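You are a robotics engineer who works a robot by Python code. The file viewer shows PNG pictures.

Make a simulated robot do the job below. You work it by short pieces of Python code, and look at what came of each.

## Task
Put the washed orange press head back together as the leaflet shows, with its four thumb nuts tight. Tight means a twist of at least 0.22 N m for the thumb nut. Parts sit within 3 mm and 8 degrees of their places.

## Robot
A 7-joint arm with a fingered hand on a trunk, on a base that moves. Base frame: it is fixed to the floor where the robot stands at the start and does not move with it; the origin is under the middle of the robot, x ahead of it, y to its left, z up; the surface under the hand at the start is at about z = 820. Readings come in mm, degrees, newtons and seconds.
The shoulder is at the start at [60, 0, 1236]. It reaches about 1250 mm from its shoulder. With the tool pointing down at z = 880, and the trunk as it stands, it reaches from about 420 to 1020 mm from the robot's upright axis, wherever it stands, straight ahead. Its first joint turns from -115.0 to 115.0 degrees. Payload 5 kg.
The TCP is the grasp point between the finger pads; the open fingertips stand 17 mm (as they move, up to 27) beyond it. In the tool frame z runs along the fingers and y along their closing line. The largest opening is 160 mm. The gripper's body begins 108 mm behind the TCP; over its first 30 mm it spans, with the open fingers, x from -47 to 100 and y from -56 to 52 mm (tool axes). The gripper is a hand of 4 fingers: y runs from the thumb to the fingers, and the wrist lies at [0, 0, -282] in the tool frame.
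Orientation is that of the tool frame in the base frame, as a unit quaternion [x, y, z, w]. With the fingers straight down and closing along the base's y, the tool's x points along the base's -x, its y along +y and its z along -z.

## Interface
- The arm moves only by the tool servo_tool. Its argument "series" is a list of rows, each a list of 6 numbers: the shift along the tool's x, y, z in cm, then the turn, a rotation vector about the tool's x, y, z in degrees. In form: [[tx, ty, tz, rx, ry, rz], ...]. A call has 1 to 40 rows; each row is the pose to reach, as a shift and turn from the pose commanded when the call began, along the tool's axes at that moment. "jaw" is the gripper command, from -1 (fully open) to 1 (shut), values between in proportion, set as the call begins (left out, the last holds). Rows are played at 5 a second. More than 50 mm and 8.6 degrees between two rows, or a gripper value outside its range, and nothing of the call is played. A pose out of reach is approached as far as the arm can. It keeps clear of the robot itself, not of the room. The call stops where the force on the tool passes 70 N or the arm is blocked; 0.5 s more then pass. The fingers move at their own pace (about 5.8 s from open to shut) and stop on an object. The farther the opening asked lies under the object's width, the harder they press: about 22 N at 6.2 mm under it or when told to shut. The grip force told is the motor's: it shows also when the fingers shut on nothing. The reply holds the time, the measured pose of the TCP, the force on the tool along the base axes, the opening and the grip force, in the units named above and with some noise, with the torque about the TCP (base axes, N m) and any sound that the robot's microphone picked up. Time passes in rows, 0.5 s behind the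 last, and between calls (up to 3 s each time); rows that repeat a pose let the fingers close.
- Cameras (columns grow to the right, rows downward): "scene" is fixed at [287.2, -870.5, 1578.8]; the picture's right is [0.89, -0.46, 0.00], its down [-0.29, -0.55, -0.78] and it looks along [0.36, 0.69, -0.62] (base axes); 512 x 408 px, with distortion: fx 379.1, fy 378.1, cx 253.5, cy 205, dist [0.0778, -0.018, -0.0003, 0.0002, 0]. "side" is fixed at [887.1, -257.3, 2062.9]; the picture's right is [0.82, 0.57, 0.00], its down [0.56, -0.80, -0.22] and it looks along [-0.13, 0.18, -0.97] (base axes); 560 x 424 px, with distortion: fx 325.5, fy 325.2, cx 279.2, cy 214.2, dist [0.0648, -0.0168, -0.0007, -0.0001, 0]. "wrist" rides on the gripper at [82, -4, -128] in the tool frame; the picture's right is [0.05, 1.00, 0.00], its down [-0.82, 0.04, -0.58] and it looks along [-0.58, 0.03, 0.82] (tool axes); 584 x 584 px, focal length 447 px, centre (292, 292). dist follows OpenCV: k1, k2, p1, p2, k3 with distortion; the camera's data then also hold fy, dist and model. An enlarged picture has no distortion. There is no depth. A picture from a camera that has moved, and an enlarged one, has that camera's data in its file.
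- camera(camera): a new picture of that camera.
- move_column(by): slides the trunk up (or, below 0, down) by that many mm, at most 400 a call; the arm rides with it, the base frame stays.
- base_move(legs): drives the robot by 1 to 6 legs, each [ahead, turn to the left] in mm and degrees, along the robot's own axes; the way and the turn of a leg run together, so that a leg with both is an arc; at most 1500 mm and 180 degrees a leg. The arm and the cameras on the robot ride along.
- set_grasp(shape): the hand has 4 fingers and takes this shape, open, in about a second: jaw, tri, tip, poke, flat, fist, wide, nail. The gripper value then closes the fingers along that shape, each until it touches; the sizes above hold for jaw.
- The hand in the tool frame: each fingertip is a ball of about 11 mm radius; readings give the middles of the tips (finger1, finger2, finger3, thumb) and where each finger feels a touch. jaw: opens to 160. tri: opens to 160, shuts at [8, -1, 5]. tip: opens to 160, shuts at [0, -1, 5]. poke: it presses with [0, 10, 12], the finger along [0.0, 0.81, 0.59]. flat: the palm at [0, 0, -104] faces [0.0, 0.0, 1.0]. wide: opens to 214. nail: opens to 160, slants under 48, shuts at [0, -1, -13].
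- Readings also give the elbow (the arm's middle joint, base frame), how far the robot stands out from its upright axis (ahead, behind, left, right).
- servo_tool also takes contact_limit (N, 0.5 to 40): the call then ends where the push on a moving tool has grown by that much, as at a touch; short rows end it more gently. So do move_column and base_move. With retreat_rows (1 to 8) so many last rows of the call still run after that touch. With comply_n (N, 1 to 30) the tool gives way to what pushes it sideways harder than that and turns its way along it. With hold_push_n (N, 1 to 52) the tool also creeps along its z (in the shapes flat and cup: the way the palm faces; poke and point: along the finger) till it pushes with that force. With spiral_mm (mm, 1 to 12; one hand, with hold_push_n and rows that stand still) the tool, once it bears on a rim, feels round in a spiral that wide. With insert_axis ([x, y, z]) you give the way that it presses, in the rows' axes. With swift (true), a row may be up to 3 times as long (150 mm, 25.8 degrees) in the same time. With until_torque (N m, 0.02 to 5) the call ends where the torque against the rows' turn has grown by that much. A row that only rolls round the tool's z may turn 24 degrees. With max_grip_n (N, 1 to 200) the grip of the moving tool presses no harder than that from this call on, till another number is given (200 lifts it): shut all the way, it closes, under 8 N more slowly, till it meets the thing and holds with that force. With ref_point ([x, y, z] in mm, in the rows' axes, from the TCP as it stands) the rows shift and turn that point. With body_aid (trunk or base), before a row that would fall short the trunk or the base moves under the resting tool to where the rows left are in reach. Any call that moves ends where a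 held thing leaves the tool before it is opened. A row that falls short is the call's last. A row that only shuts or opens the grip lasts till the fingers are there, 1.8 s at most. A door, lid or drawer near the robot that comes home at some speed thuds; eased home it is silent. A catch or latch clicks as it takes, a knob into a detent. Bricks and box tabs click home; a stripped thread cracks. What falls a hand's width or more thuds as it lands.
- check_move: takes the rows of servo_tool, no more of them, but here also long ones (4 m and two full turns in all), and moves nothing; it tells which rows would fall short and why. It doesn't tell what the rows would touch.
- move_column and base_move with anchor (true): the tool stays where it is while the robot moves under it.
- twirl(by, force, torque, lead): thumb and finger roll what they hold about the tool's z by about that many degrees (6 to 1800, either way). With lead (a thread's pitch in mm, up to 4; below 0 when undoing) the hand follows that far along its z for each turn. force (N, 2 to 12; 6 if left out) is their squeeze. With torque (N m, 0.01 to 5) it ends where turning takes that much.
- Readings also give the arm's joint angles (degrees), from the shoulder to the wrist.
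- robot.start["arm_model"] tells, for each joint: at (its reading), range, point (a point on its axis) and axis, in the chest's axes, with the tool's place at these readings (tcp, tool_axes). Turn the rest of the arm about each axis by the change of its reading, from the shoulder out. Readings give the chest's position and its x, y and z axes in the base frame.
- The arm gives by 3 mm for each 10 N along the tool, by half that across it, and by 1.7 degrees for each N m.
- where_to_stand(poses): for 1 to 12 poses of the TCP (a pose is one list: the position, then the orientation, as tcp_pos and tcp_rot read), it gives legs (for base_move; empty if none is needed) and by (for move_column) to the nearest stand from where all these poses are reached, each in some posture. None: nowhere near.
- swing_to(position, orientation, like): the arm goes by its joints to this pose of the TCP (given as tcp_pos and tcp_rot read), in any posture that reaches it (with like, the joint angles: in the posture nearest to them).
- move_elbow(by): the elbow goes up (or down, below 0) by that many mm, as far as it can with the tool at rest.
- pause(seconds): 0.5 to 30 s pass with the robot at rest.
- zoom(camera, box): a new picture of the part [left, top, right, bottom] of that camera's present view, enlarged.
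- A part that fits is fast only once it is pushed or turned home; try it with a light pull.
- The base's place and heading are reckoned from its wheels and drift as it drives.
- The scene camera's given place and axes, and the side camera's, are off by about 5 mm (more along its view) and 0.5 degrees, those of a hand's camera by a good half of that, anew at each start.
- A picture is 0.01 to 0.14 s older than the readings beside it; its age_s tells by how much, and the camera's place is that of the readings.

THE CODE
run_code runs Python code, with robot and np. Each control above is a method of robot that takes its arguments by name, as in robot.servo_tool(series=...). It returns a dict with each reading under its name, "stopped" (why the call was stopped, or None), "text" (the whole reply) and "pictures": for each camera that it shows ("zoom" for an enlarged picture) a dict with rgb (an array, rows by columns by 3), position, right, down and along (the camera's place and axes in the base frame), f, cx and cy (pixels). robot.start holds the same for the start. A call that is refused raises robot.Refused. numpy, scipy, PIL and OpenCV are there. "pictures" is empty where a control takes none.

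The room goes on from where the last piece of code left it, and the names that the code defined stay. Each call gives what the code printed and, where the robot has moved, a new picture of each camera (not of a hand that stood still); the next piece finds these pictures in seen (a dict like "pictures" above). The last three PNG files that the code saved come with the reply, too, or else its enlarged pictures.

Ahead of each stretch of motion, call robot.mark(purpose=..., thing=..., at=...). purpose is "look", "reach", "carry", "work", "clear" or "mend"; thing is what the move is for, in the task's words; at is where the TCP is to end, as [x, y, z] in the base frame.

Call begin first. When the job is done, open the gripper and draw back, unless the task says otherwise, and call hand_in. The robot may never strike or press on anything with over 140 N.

Request:
begin()

```text
The code runs in /workdir/runs/start0.
time: 0.0
tcp_pos: [527.6, 359.4, 1183.0]
tcp_rot: [0.0, 1.0, 0.0, 0.0]
ft_force: [1.3, -0.8, 0.1]
wrist_torque: [0.01, 0.01, 0.06]
gripper_width: 160.3
grasp_force: 0.1
shape: jaw
fingertips: [[30.0, 90.2, 7.4], [-0.4, 90.0, 7.0], [-29.9, 89.8, 6.5], [0.6, -92.3, 4.0]]
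joint angles: [-34.0, 17.5, 4.3, 108.3, -1.6, 54.3, -51.0]
elbow: [212.8, 106.5, 1699.4]
trunk travel left (down, up): [-591.0, 399.0]
robot x, y, heading: [2.1, -2.1, -0.1]
stands out: [595.0, 310.0, 462.0, 350.0]
chest position: [-0.1, -0.2, 1236.2]
chest axes: [[1.0, 0.0, -0.0001], [0.0, 1.0, -0.0002], [0.0001, 0.0002, 1.0]]
at 0 s; pictures: scene, wrist, side
```

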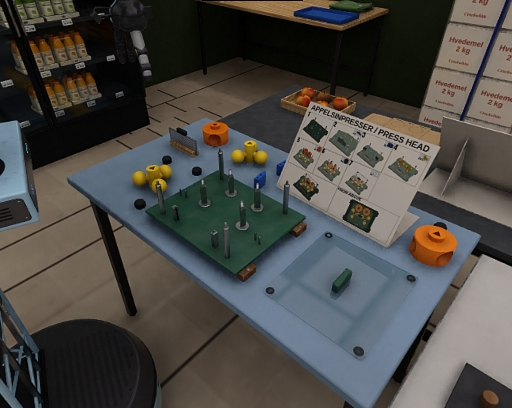

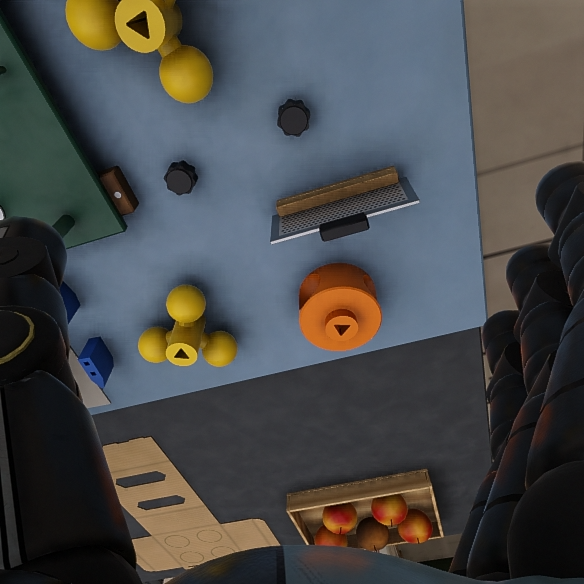

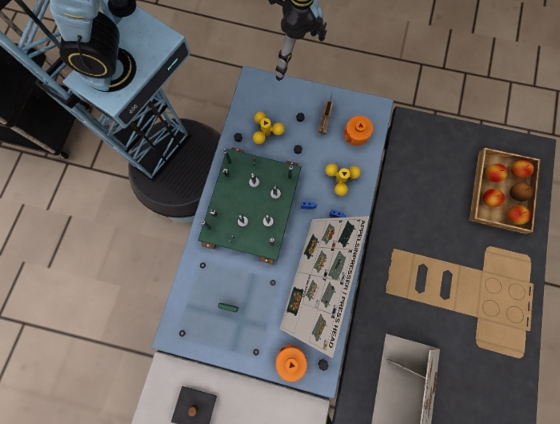

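```python
from PIL import Image
import os
print(robot.start.keys())
print(robot.start['arm_model'])
def Z(cam, box, name):
    r=robot.zoom(camera=cam, box=box)
    p=r['pictures']['zoom']
    Image.fromarray(p['rgb']).save(name)
    print(name,p['rgb'].shape,{k:v for k,v in p.items() if k!='rgb'})
    return p
a=Z('scene',[270,90,450,255],'z1.png')
b=Z('scene',[130,130,320,290],'z2.png')
c=Z('side',[190,140,320,270],'z3.png')
```

```text
dict_keys(['stopped', 'text', 'time', 'tcp_pos', 'tcp_rot', 'ft_force', 'wrist_torque', 'gripper_width', 'grasp_force', 'shape', 'fingertips', 'joint angles', 'elbow', 'trunk travel left (down, up)', 'robot x, y, heading', 'stands out', 'chest position', 'chest axes', 'pictures', 'arm_model'])
{'at': [-33.98, 17.46, 4.27, 108.33, -1.56, 54.26, -51.03], 'range': [[-112.0, 112.0], [-18.0, 155.0], [-147.0, 147.0], [2.0, 147.0], [-164.0, 164.0], [-115.0, 115.0], [-172.0, 172.0]], 'point': [[59.9, -0.2, -99.9], [59.9, -0.2, 0.1], [97.2, 24.8, 142.9], [216.4, 109.0, 463.4], [329.8, 199.3, 412.4], [527.5, 359.3, 229.4], [527.5, 359.3, 159.4]], 'axis': [[0.0001, 0.0002, -1.0], [-0.5589, 0.8292, 0.0001], [0.2487, 0.1675, 0.954], [-0.6163, 0.7872, 0.0225], [0.6311, 0.5107, -0.5839], [-0.6289, 0.7775, 0.0003], [0.0, 0.0004, -1.0]], 'slides': [False, False, False, False, False, False, False], 'tcp': [527.5, 359.4, -52.3], 'tool_axes': [[-1.0, 0.0001, 0.0], [0.0001, 1.0, 0.0004], [0.0, 0.0004, -1.0]]}
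z1.png (410, 512, 3) {'position': array([ 287.2, -870.5, 1578.8]), 'right': array([ 0.8863, -0.4632,  0.    ]), 'down': array([-0.2892, -0.5534, -0.7811]), 'along': array([ 0.3618,  0.6922, -0.6244]), 'f': 944.0, 'cx': -4.3, 'cy': 284.9, 'age_s': 0.042}
z2.png (410, 512, 3) {'position': array([ 287.2, -870.5, 1578.8]), 'right': array([ 0.8863, -0.4632,  0.    ]), 'down': array([-0.2892, -0.5534, -0.7811]), 'along': array([ 0.3618,  0.6922, -0.6244]), 'f': 971.4, 'cx': 328.0, 'cy': 191.9, 'age_s': 0.042}
z3.png (420, 560, 3) {'position': array([ 887.1, -257.3, 2062.9]), 'right': array([0.8183, 0.5747, 0.    ]), 'down': array([ 0.5601, -0.7975, -0.224 ]), 'along': array([-0.1287,  0.1833, -0.9746]), 'f': 1054.2, 'cx': 357.5, 'cy': 239.3, 'age_s': 0.036}
at 0 s; pictures: z1.png, z2.png, z3.png
```

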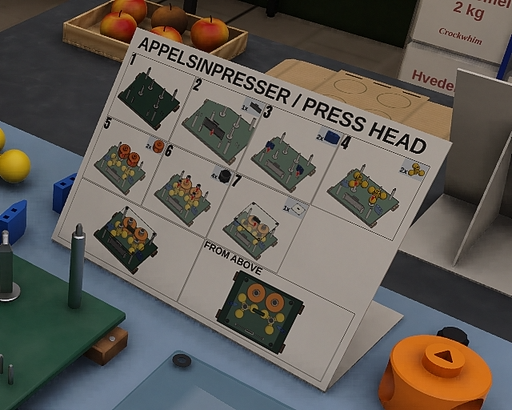

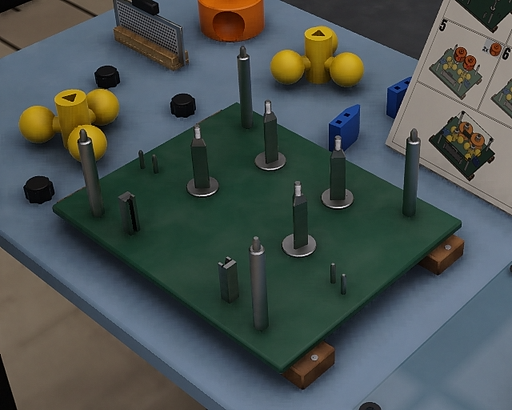

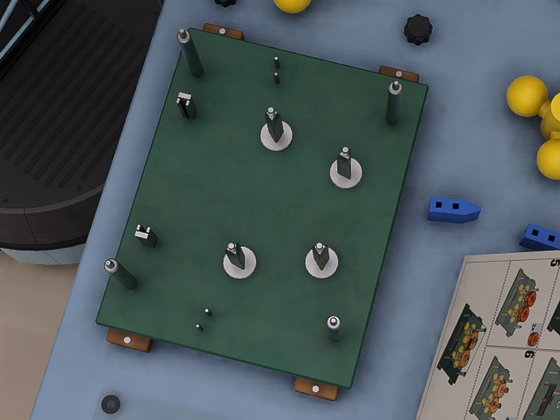

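```python
def Z(cam, box, name=None, up=1):
    r=robot.zoom(camera=cam, box=box)
    p=r['pictures']['zoom']
    if name:
        im=Image.fromarray(p['rgb'])
        if up!=1: im=im.resize((int(im.width*up),int(im.height*up)),Image.LANCZOS)
        im.save(name)
    return p
Z('scene',[300,112,370,168],'z1.png',2)
Z('scene',[355,133,425,189],'z2.png',2)
Z('scene',[285,140,355,196],'z3.png',2);
```

```text
at 0 s; pictures: z1.png, z2.png, z3.png
```

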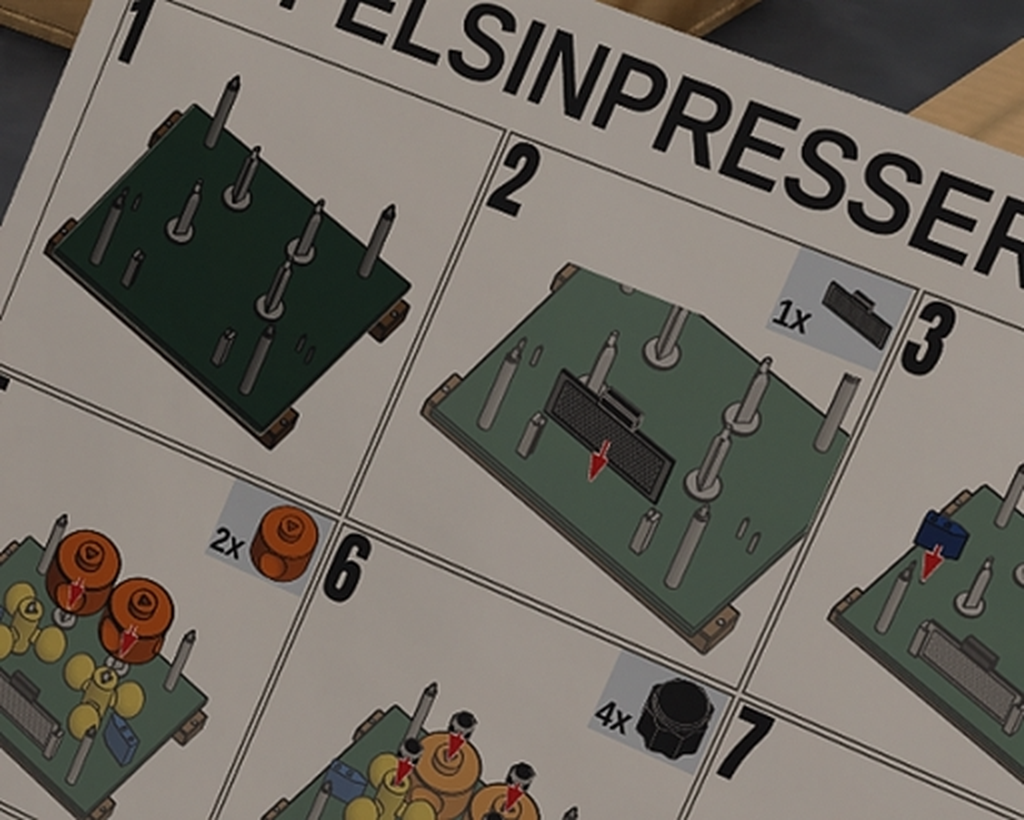

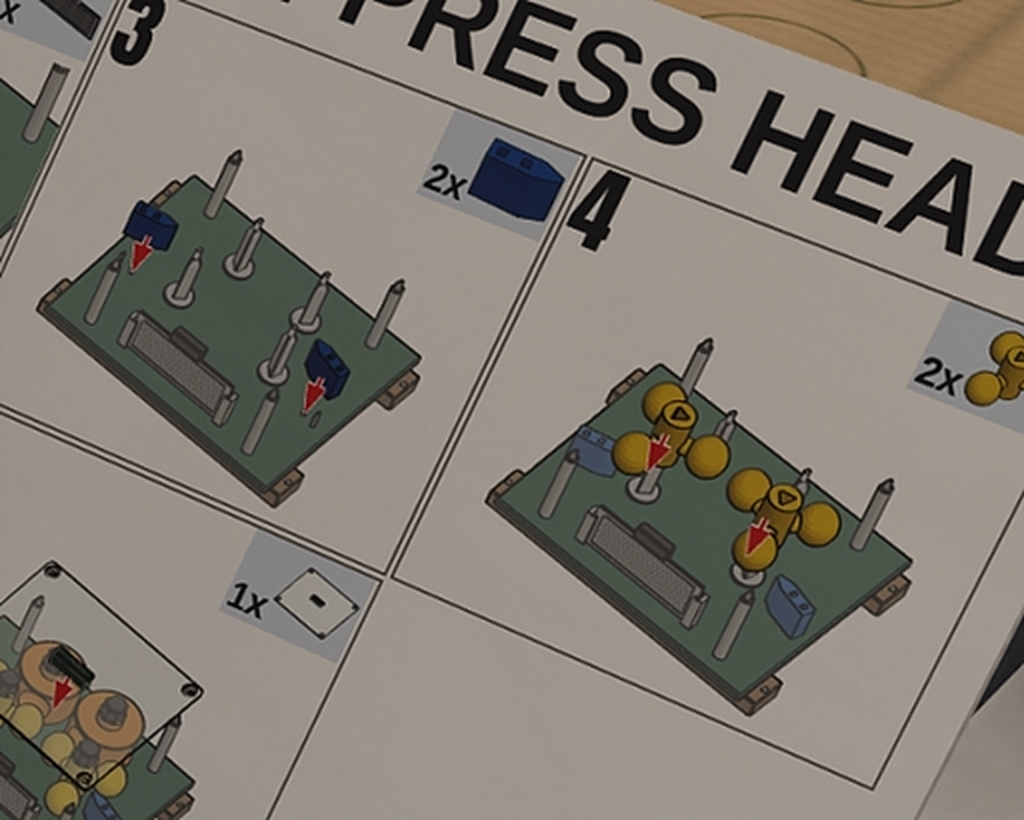

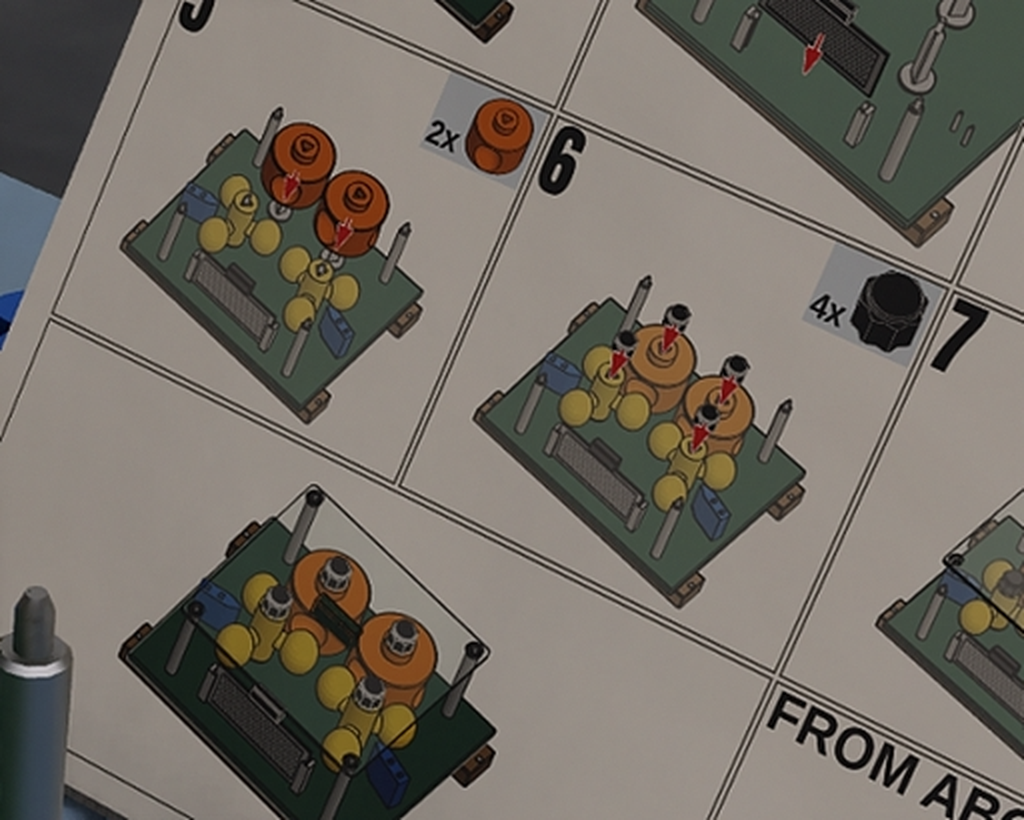

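```python
Z('scene',[330,160,390,208],'z1.png',2)
Z('scene',[330,188,390,236],'z2.png',2)
Z('scene',[280,165,340,213],'z3.png',2);
```

```text
at 0 s; pictures: z1.png, z2.png, z3.png
```

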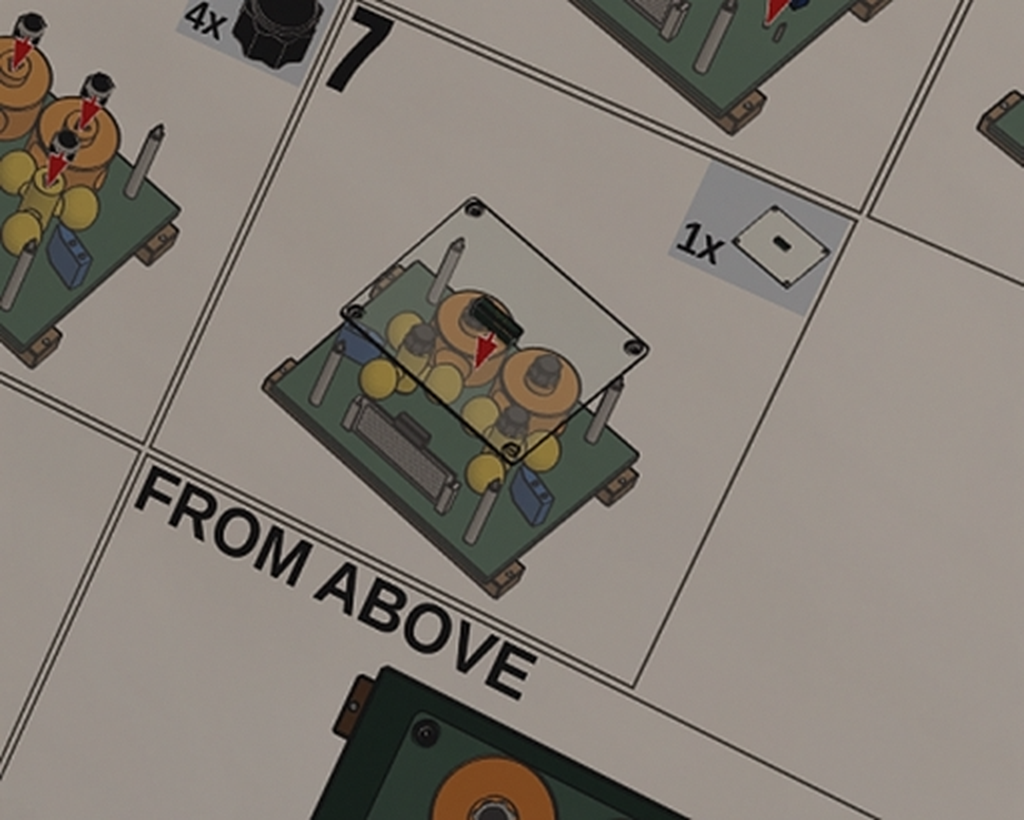

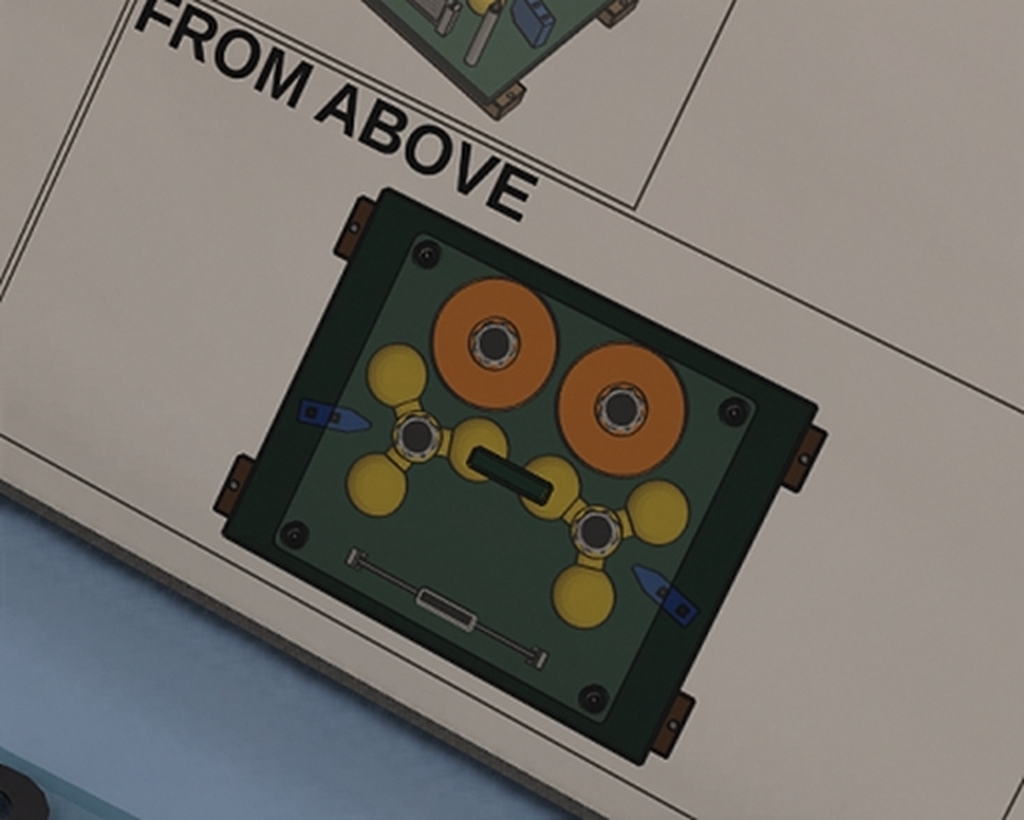

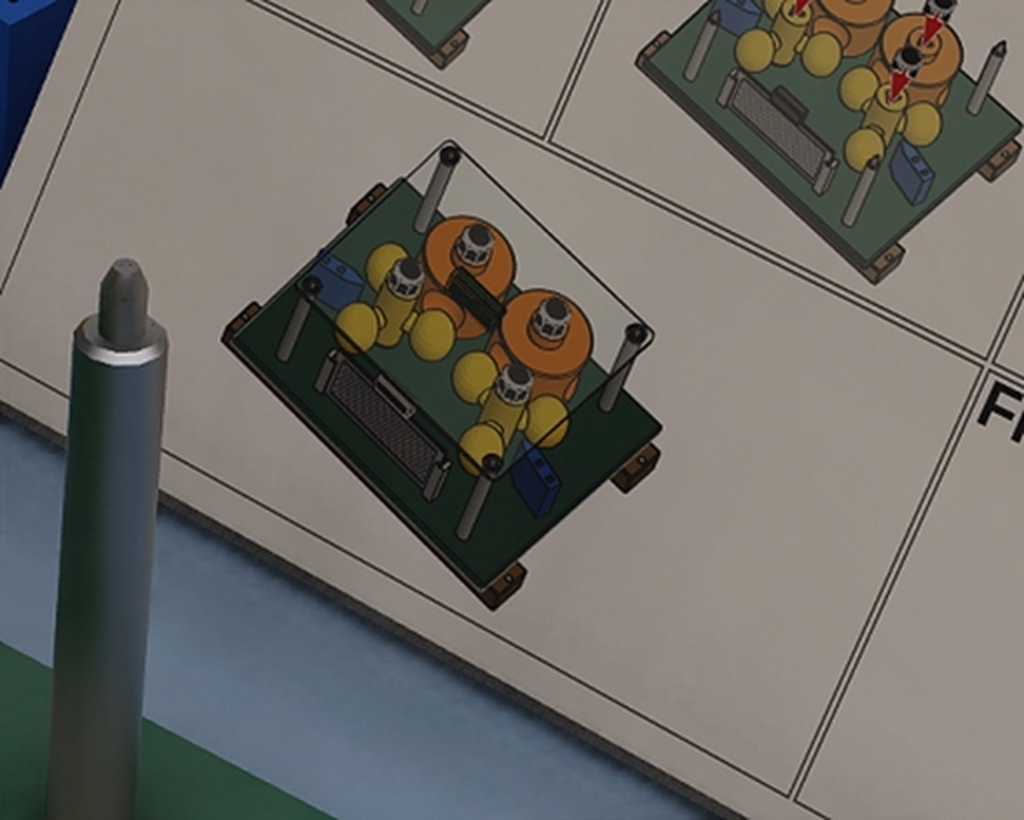

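```python
print({k:{kk:vv for kk,vv in v.items() if kk!='rgb'} for k,v in robot.start['pictures'].items()})
W0={}
W0['sieve']=Z('wrist',[260,130,430,300],'z1.png',1.6)
W0['drum']=Z('wrist',[280,245,400,365],'z2.png',1.6)
W0['rot']=Z('wrist',[125,265,245,385],'z3.png',1.6)
```

```text
{'scene': {'position': array([ 287.2, -870.5, 1578.8]), 'right': array([ 0.8863, -0.4632,  0.    ]), 'down': array([-0.2892, -0.5534, -0.7811]), 'along': array([ 0.3618,  0.6922, -0.6244]), 'f': 379.1, 'cx': 253.5, 'cy': 205.0, 'fy': 378.1, 'dist': array([ 0.0778, -0.018 , -0.0003,  0.0002,  0.    ]), 'model': 'radial', 'age_s': 0.042}, 'wrist': {'position': array([ 445.9,  354.3, 1311.8]), 'right': array([-5.290e-02,  9.986e-01,  6.000e-04]), 'down': array([0.8153, 0.0428, 0.5774]), 'along': array([ 0.5765,  0.0311, -0.8164]), 'f': 446.6, 'cx': 292.0, 'cy': 292.0, 'age_s': 0.039}, 'side': {'position': array([ 887.1, -257.3, 2062.9]), 'right': array([0.8183, 0.5747, 0.    ]), 'down': array([ 0.5601, -0.7975, -0.224 ]), 'along': array([-0.1287,  0.1833, -0.9746]), 'f': 325.5, 'cx': 279.2, 'cy': 214.2, 'fy': 325.2, 'dist': array([ 0.0648, -0.0168, -0.0007, -0.0001,  0.    ]), 'model': 'radial', 'age_s': 0.036}}
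at 0 s; pictures: z1.png, z2.png, z3.png
```

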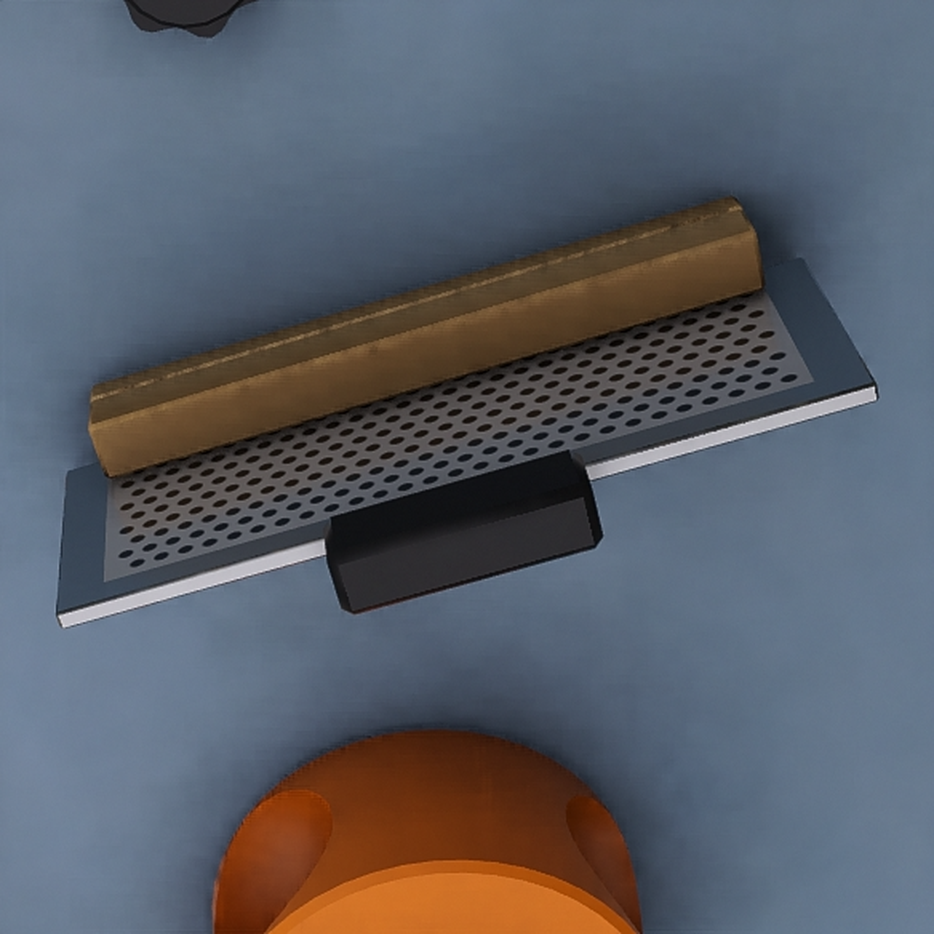

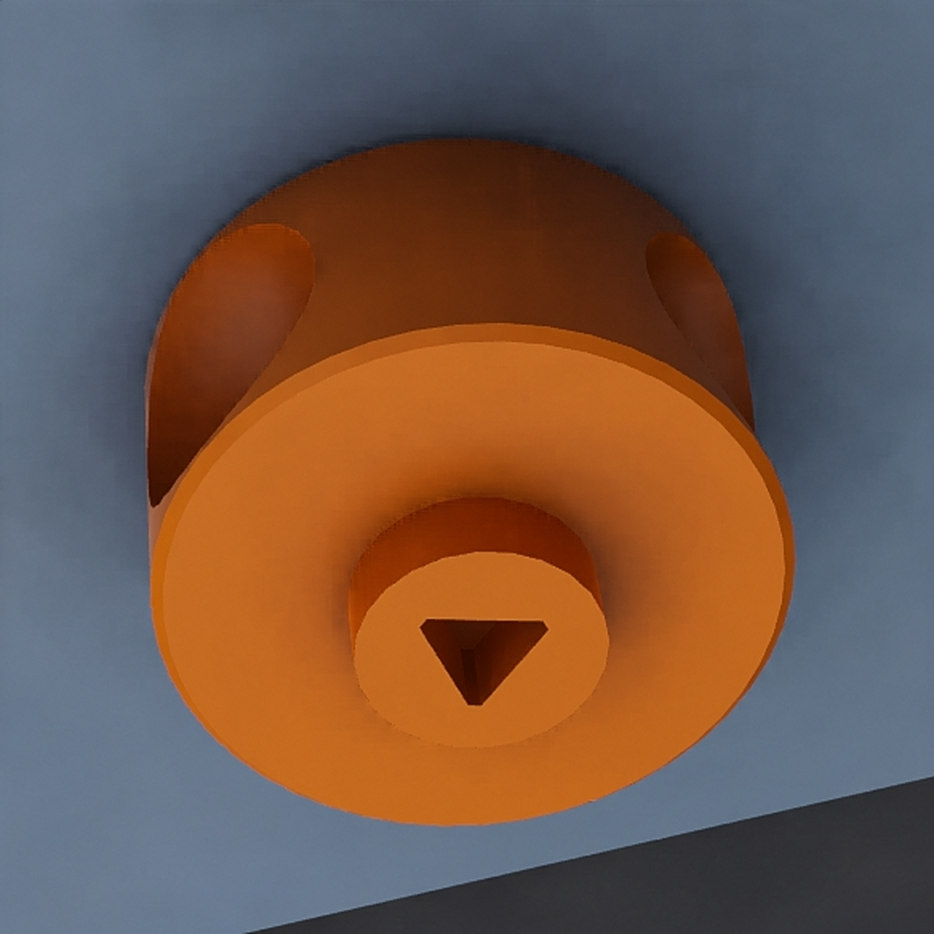

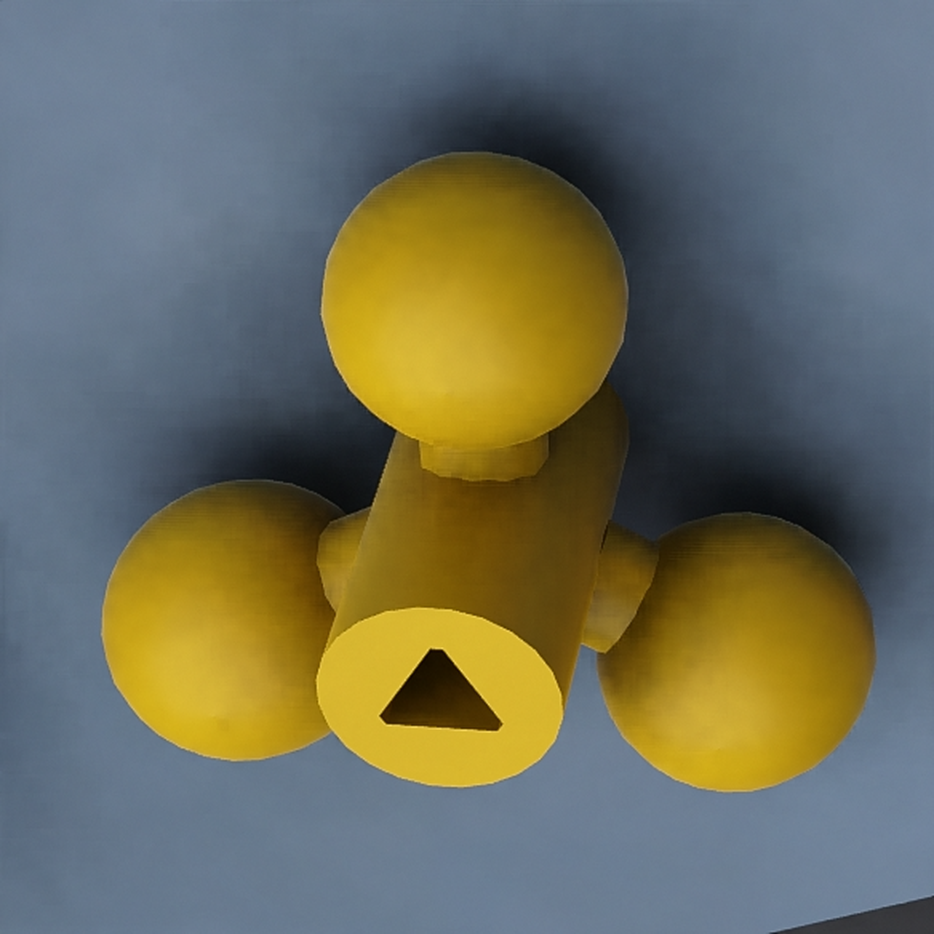

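```python
S0={}
S0['sieve']=Z('scene',[155,110,240,178],'z1.png',2)
S0['rot1']=Z('scene',[120,150,205,218],'z2.png',2)
S0['rot2']=Z('scene',[215,130,300,198],'z3.png',2)
```

```text
at 0 s; pictures: z1.png, z2.png, z3.png
```

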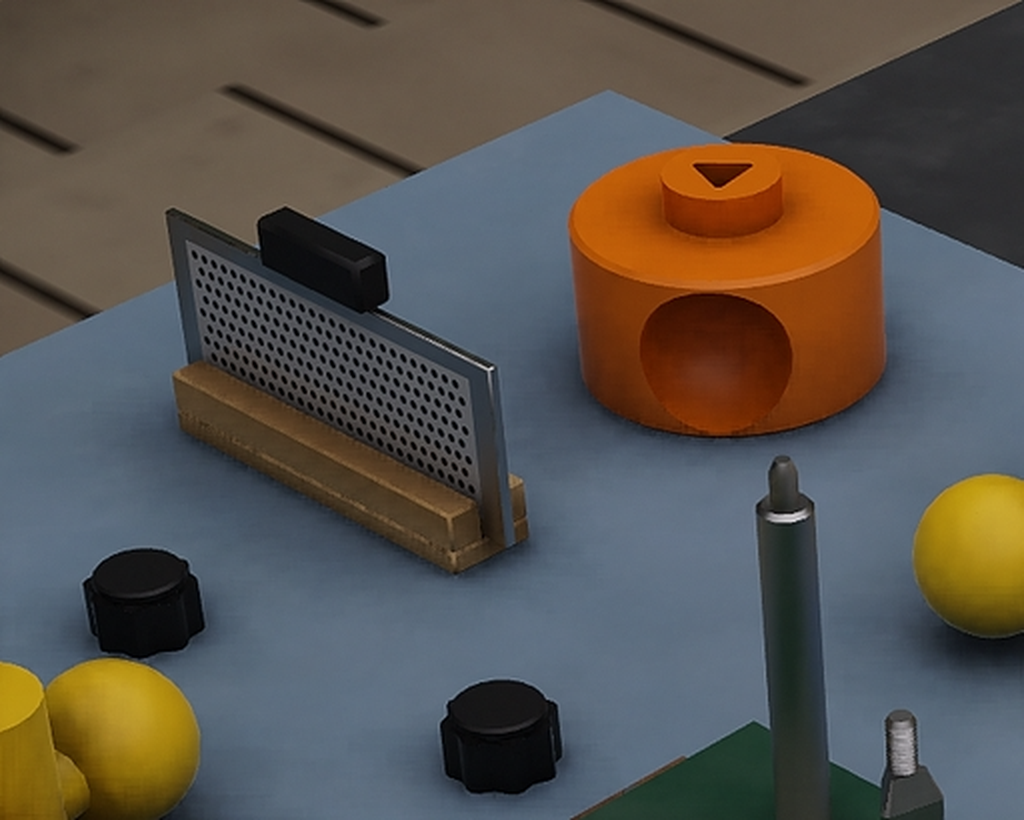

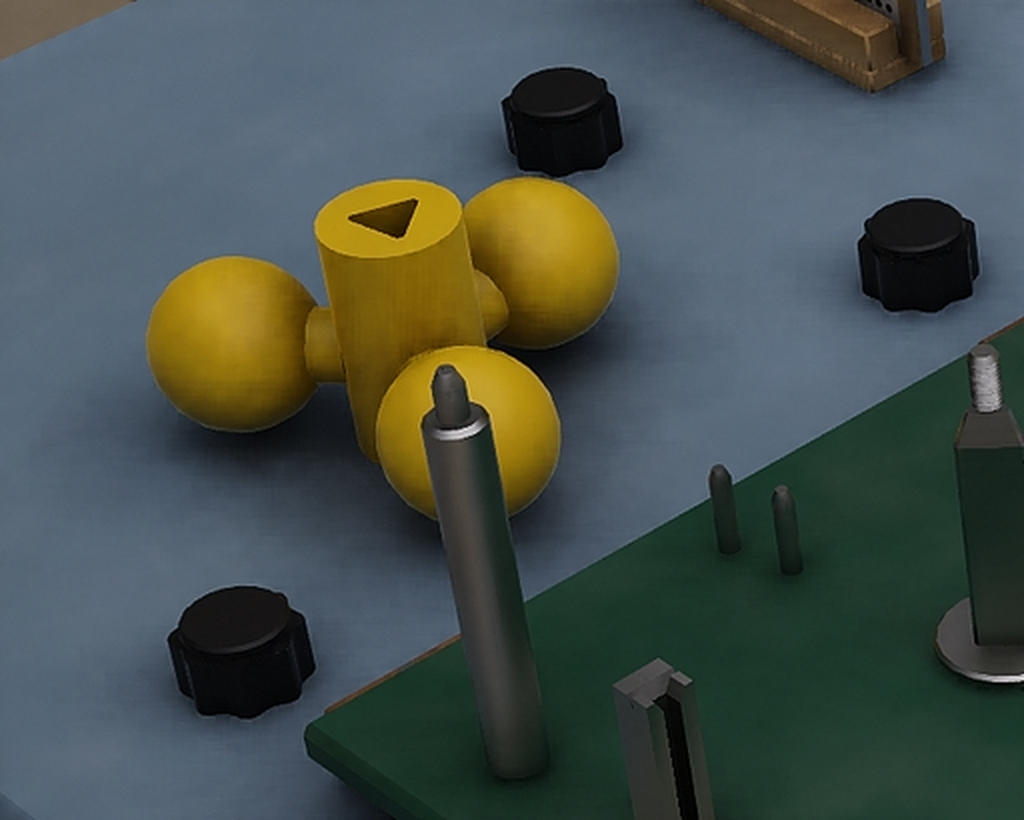

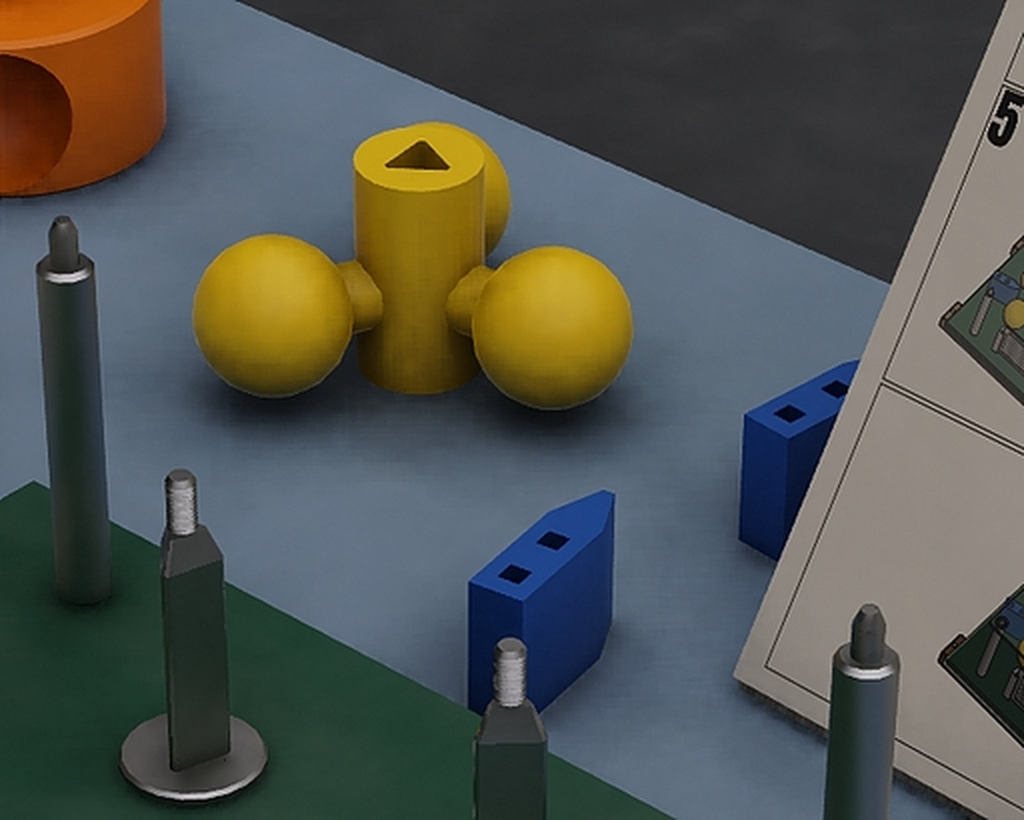

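```python
S0['pA']=Z('scene',[150,170,230,234],'z1.png',2)
S0['pB']=Z('scene',[215,170,295,234],'z2.png',2)
S0['pC']=Z('scene',[195,215,275,279],'z3.png',2)
```

```text
at 0 s; pictures: z1.png, z2.png, z3.png
```

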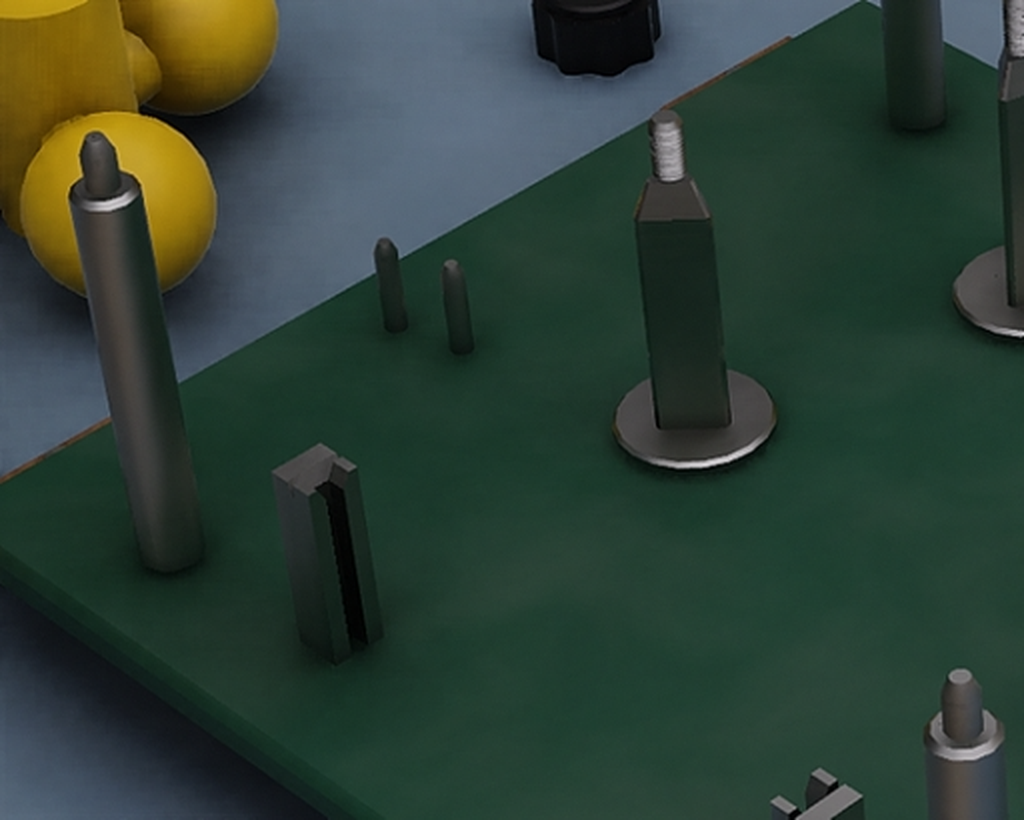

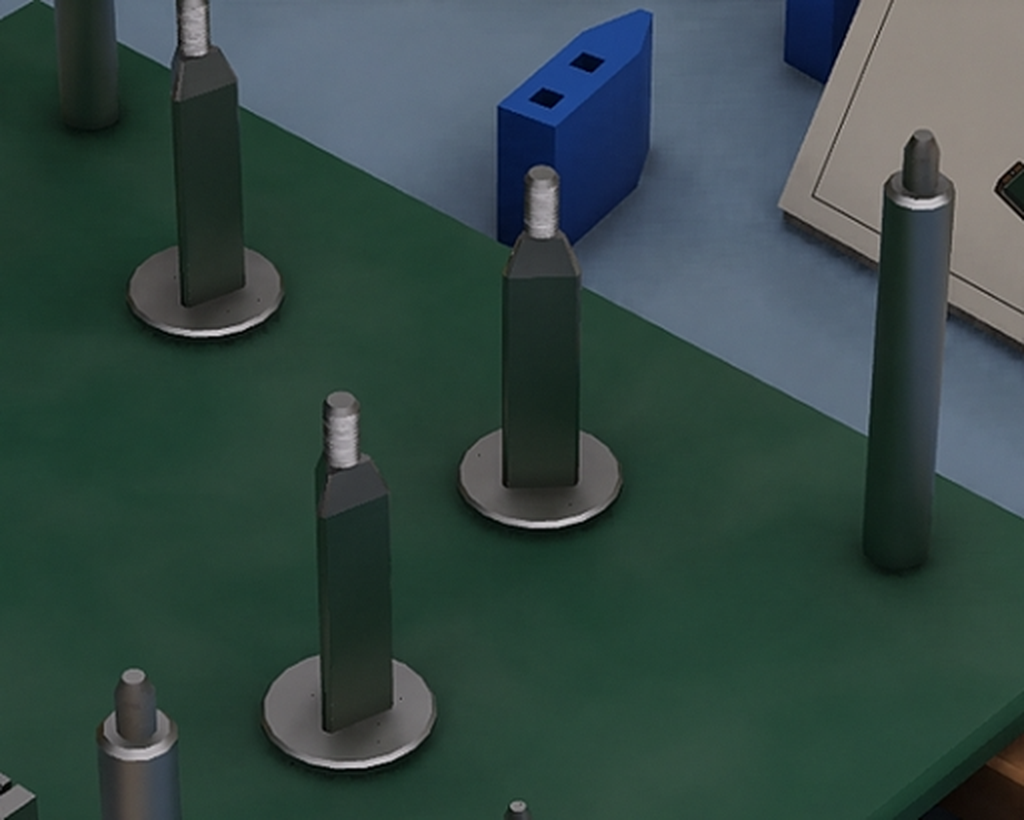

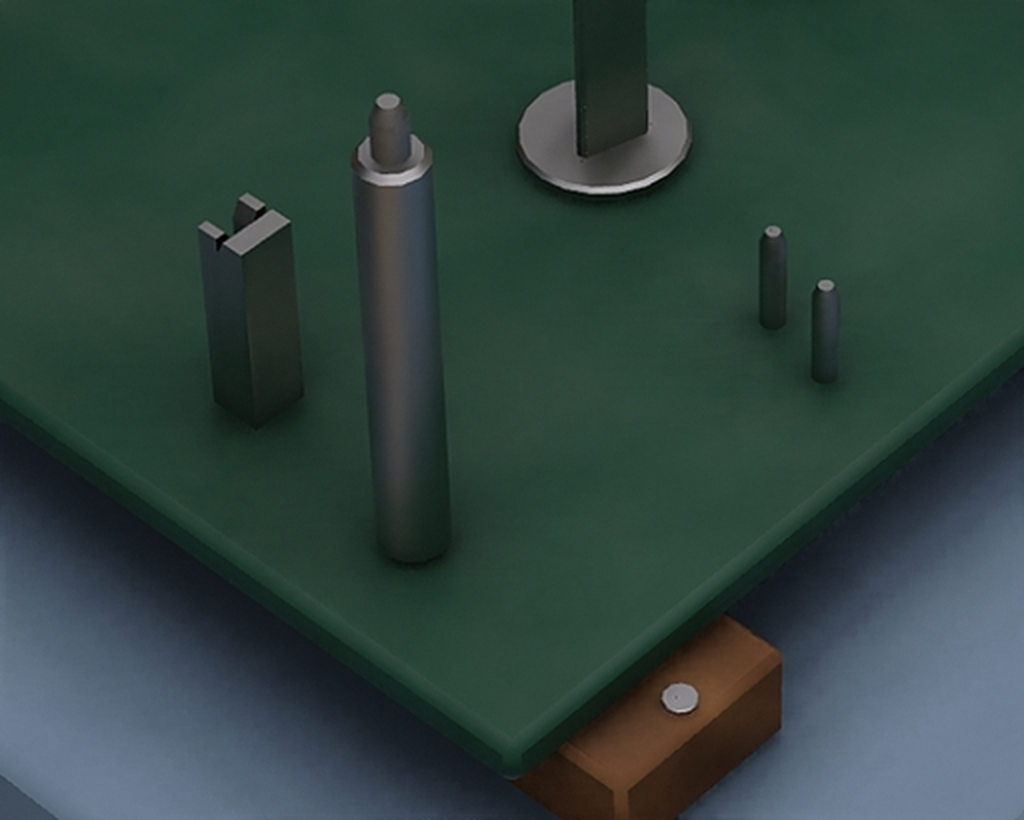

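```python
D0={}
D0['pA']=Z('side',[215,140,311,212],'z1.png',2)
D0['pB']=Z('side',[192,195,288,267],'z2.png',2)
D0['pC']=Z('side',[285,90,381,162],'z3.png',2)
```

```text
at 0 s; pictures: z1.png, z2.png, z3.png
```

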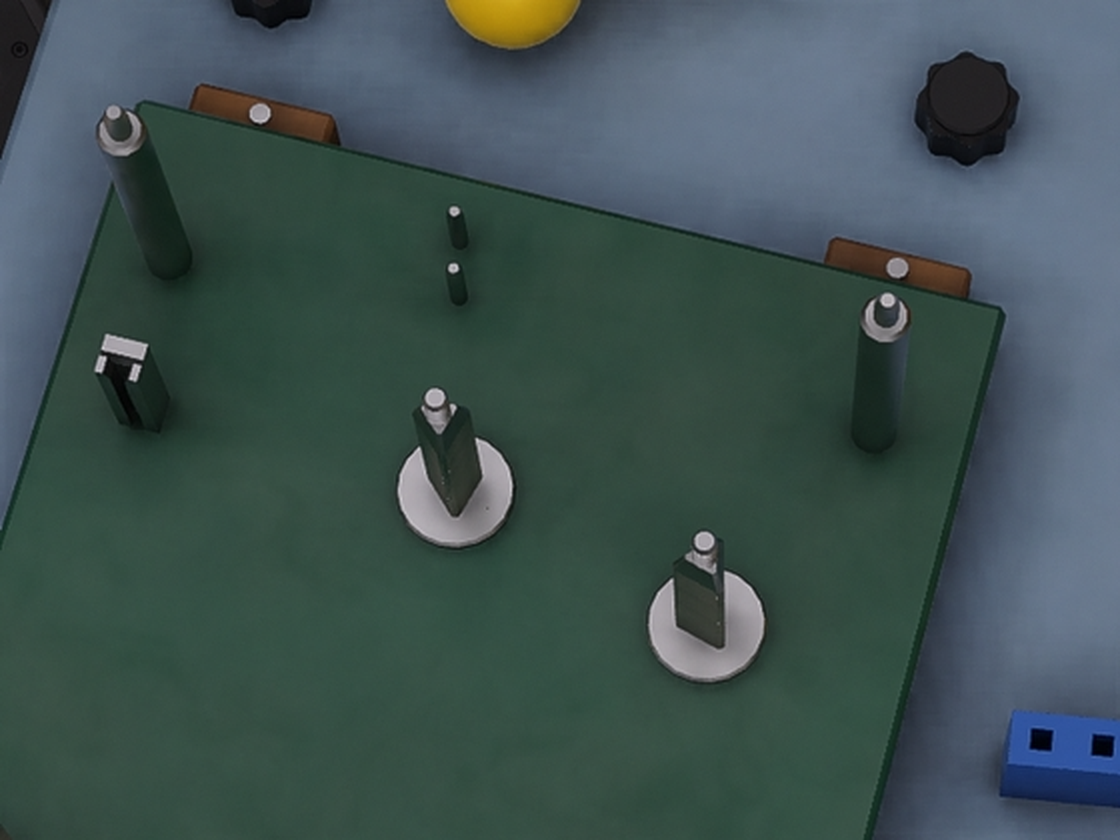

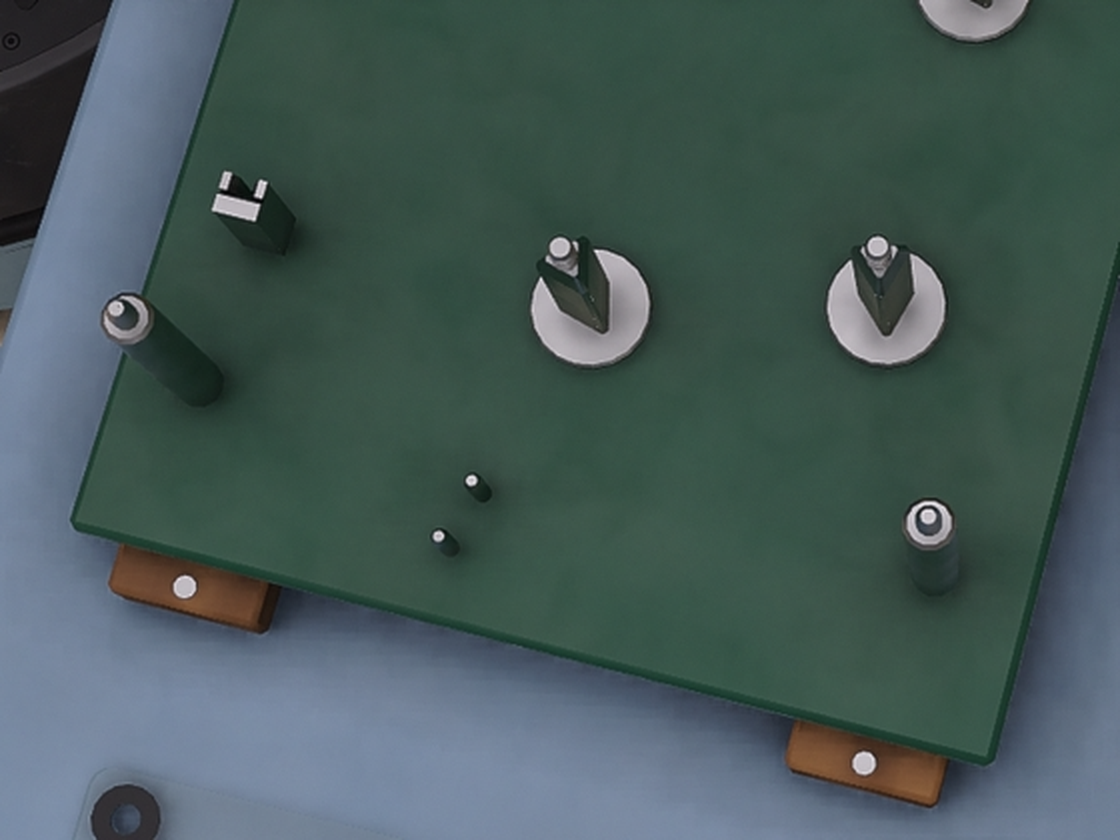

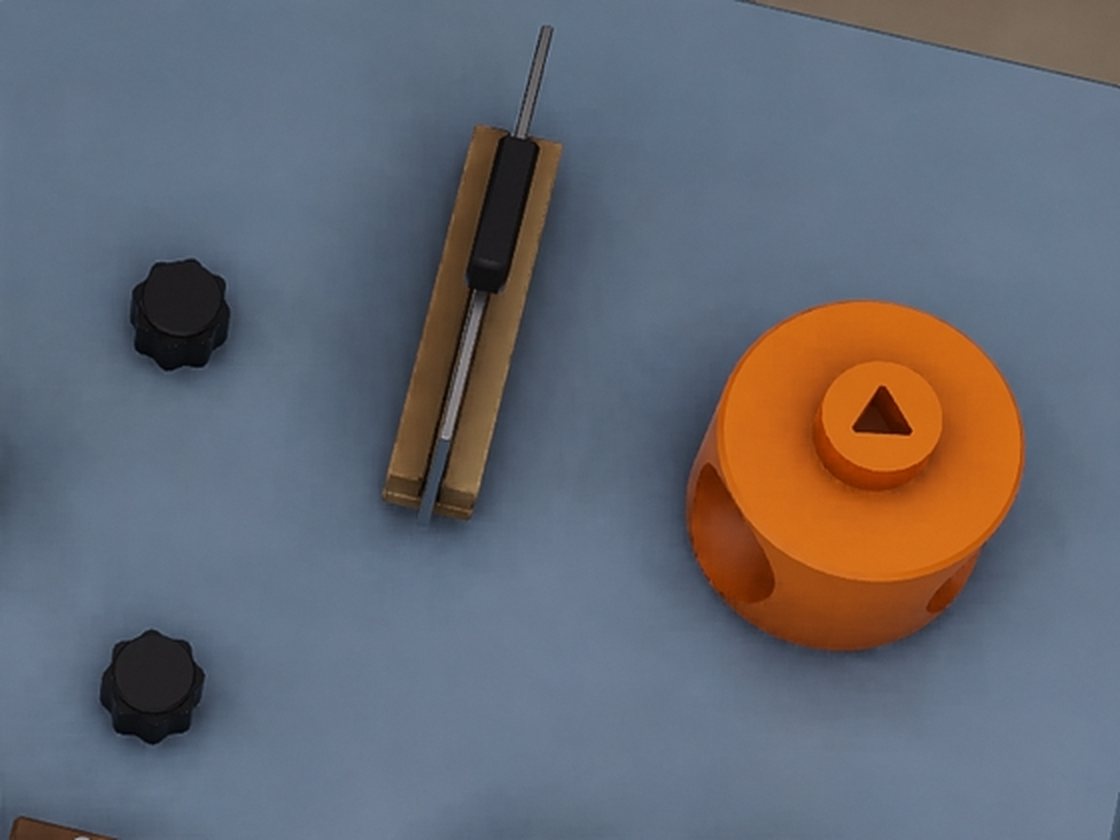

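```python
D0['rot1']=Z('side',[222,95,318,167],'z1.png',2)
D0['rot2']=Z('side',[285,155,381,227],'z2.png',2)
D0['drum2']=Z('side',[245,325,341,397],'z3.png',2)
```

```text
at 0 s; pictures: z1.png, z2.png, z3.png
```

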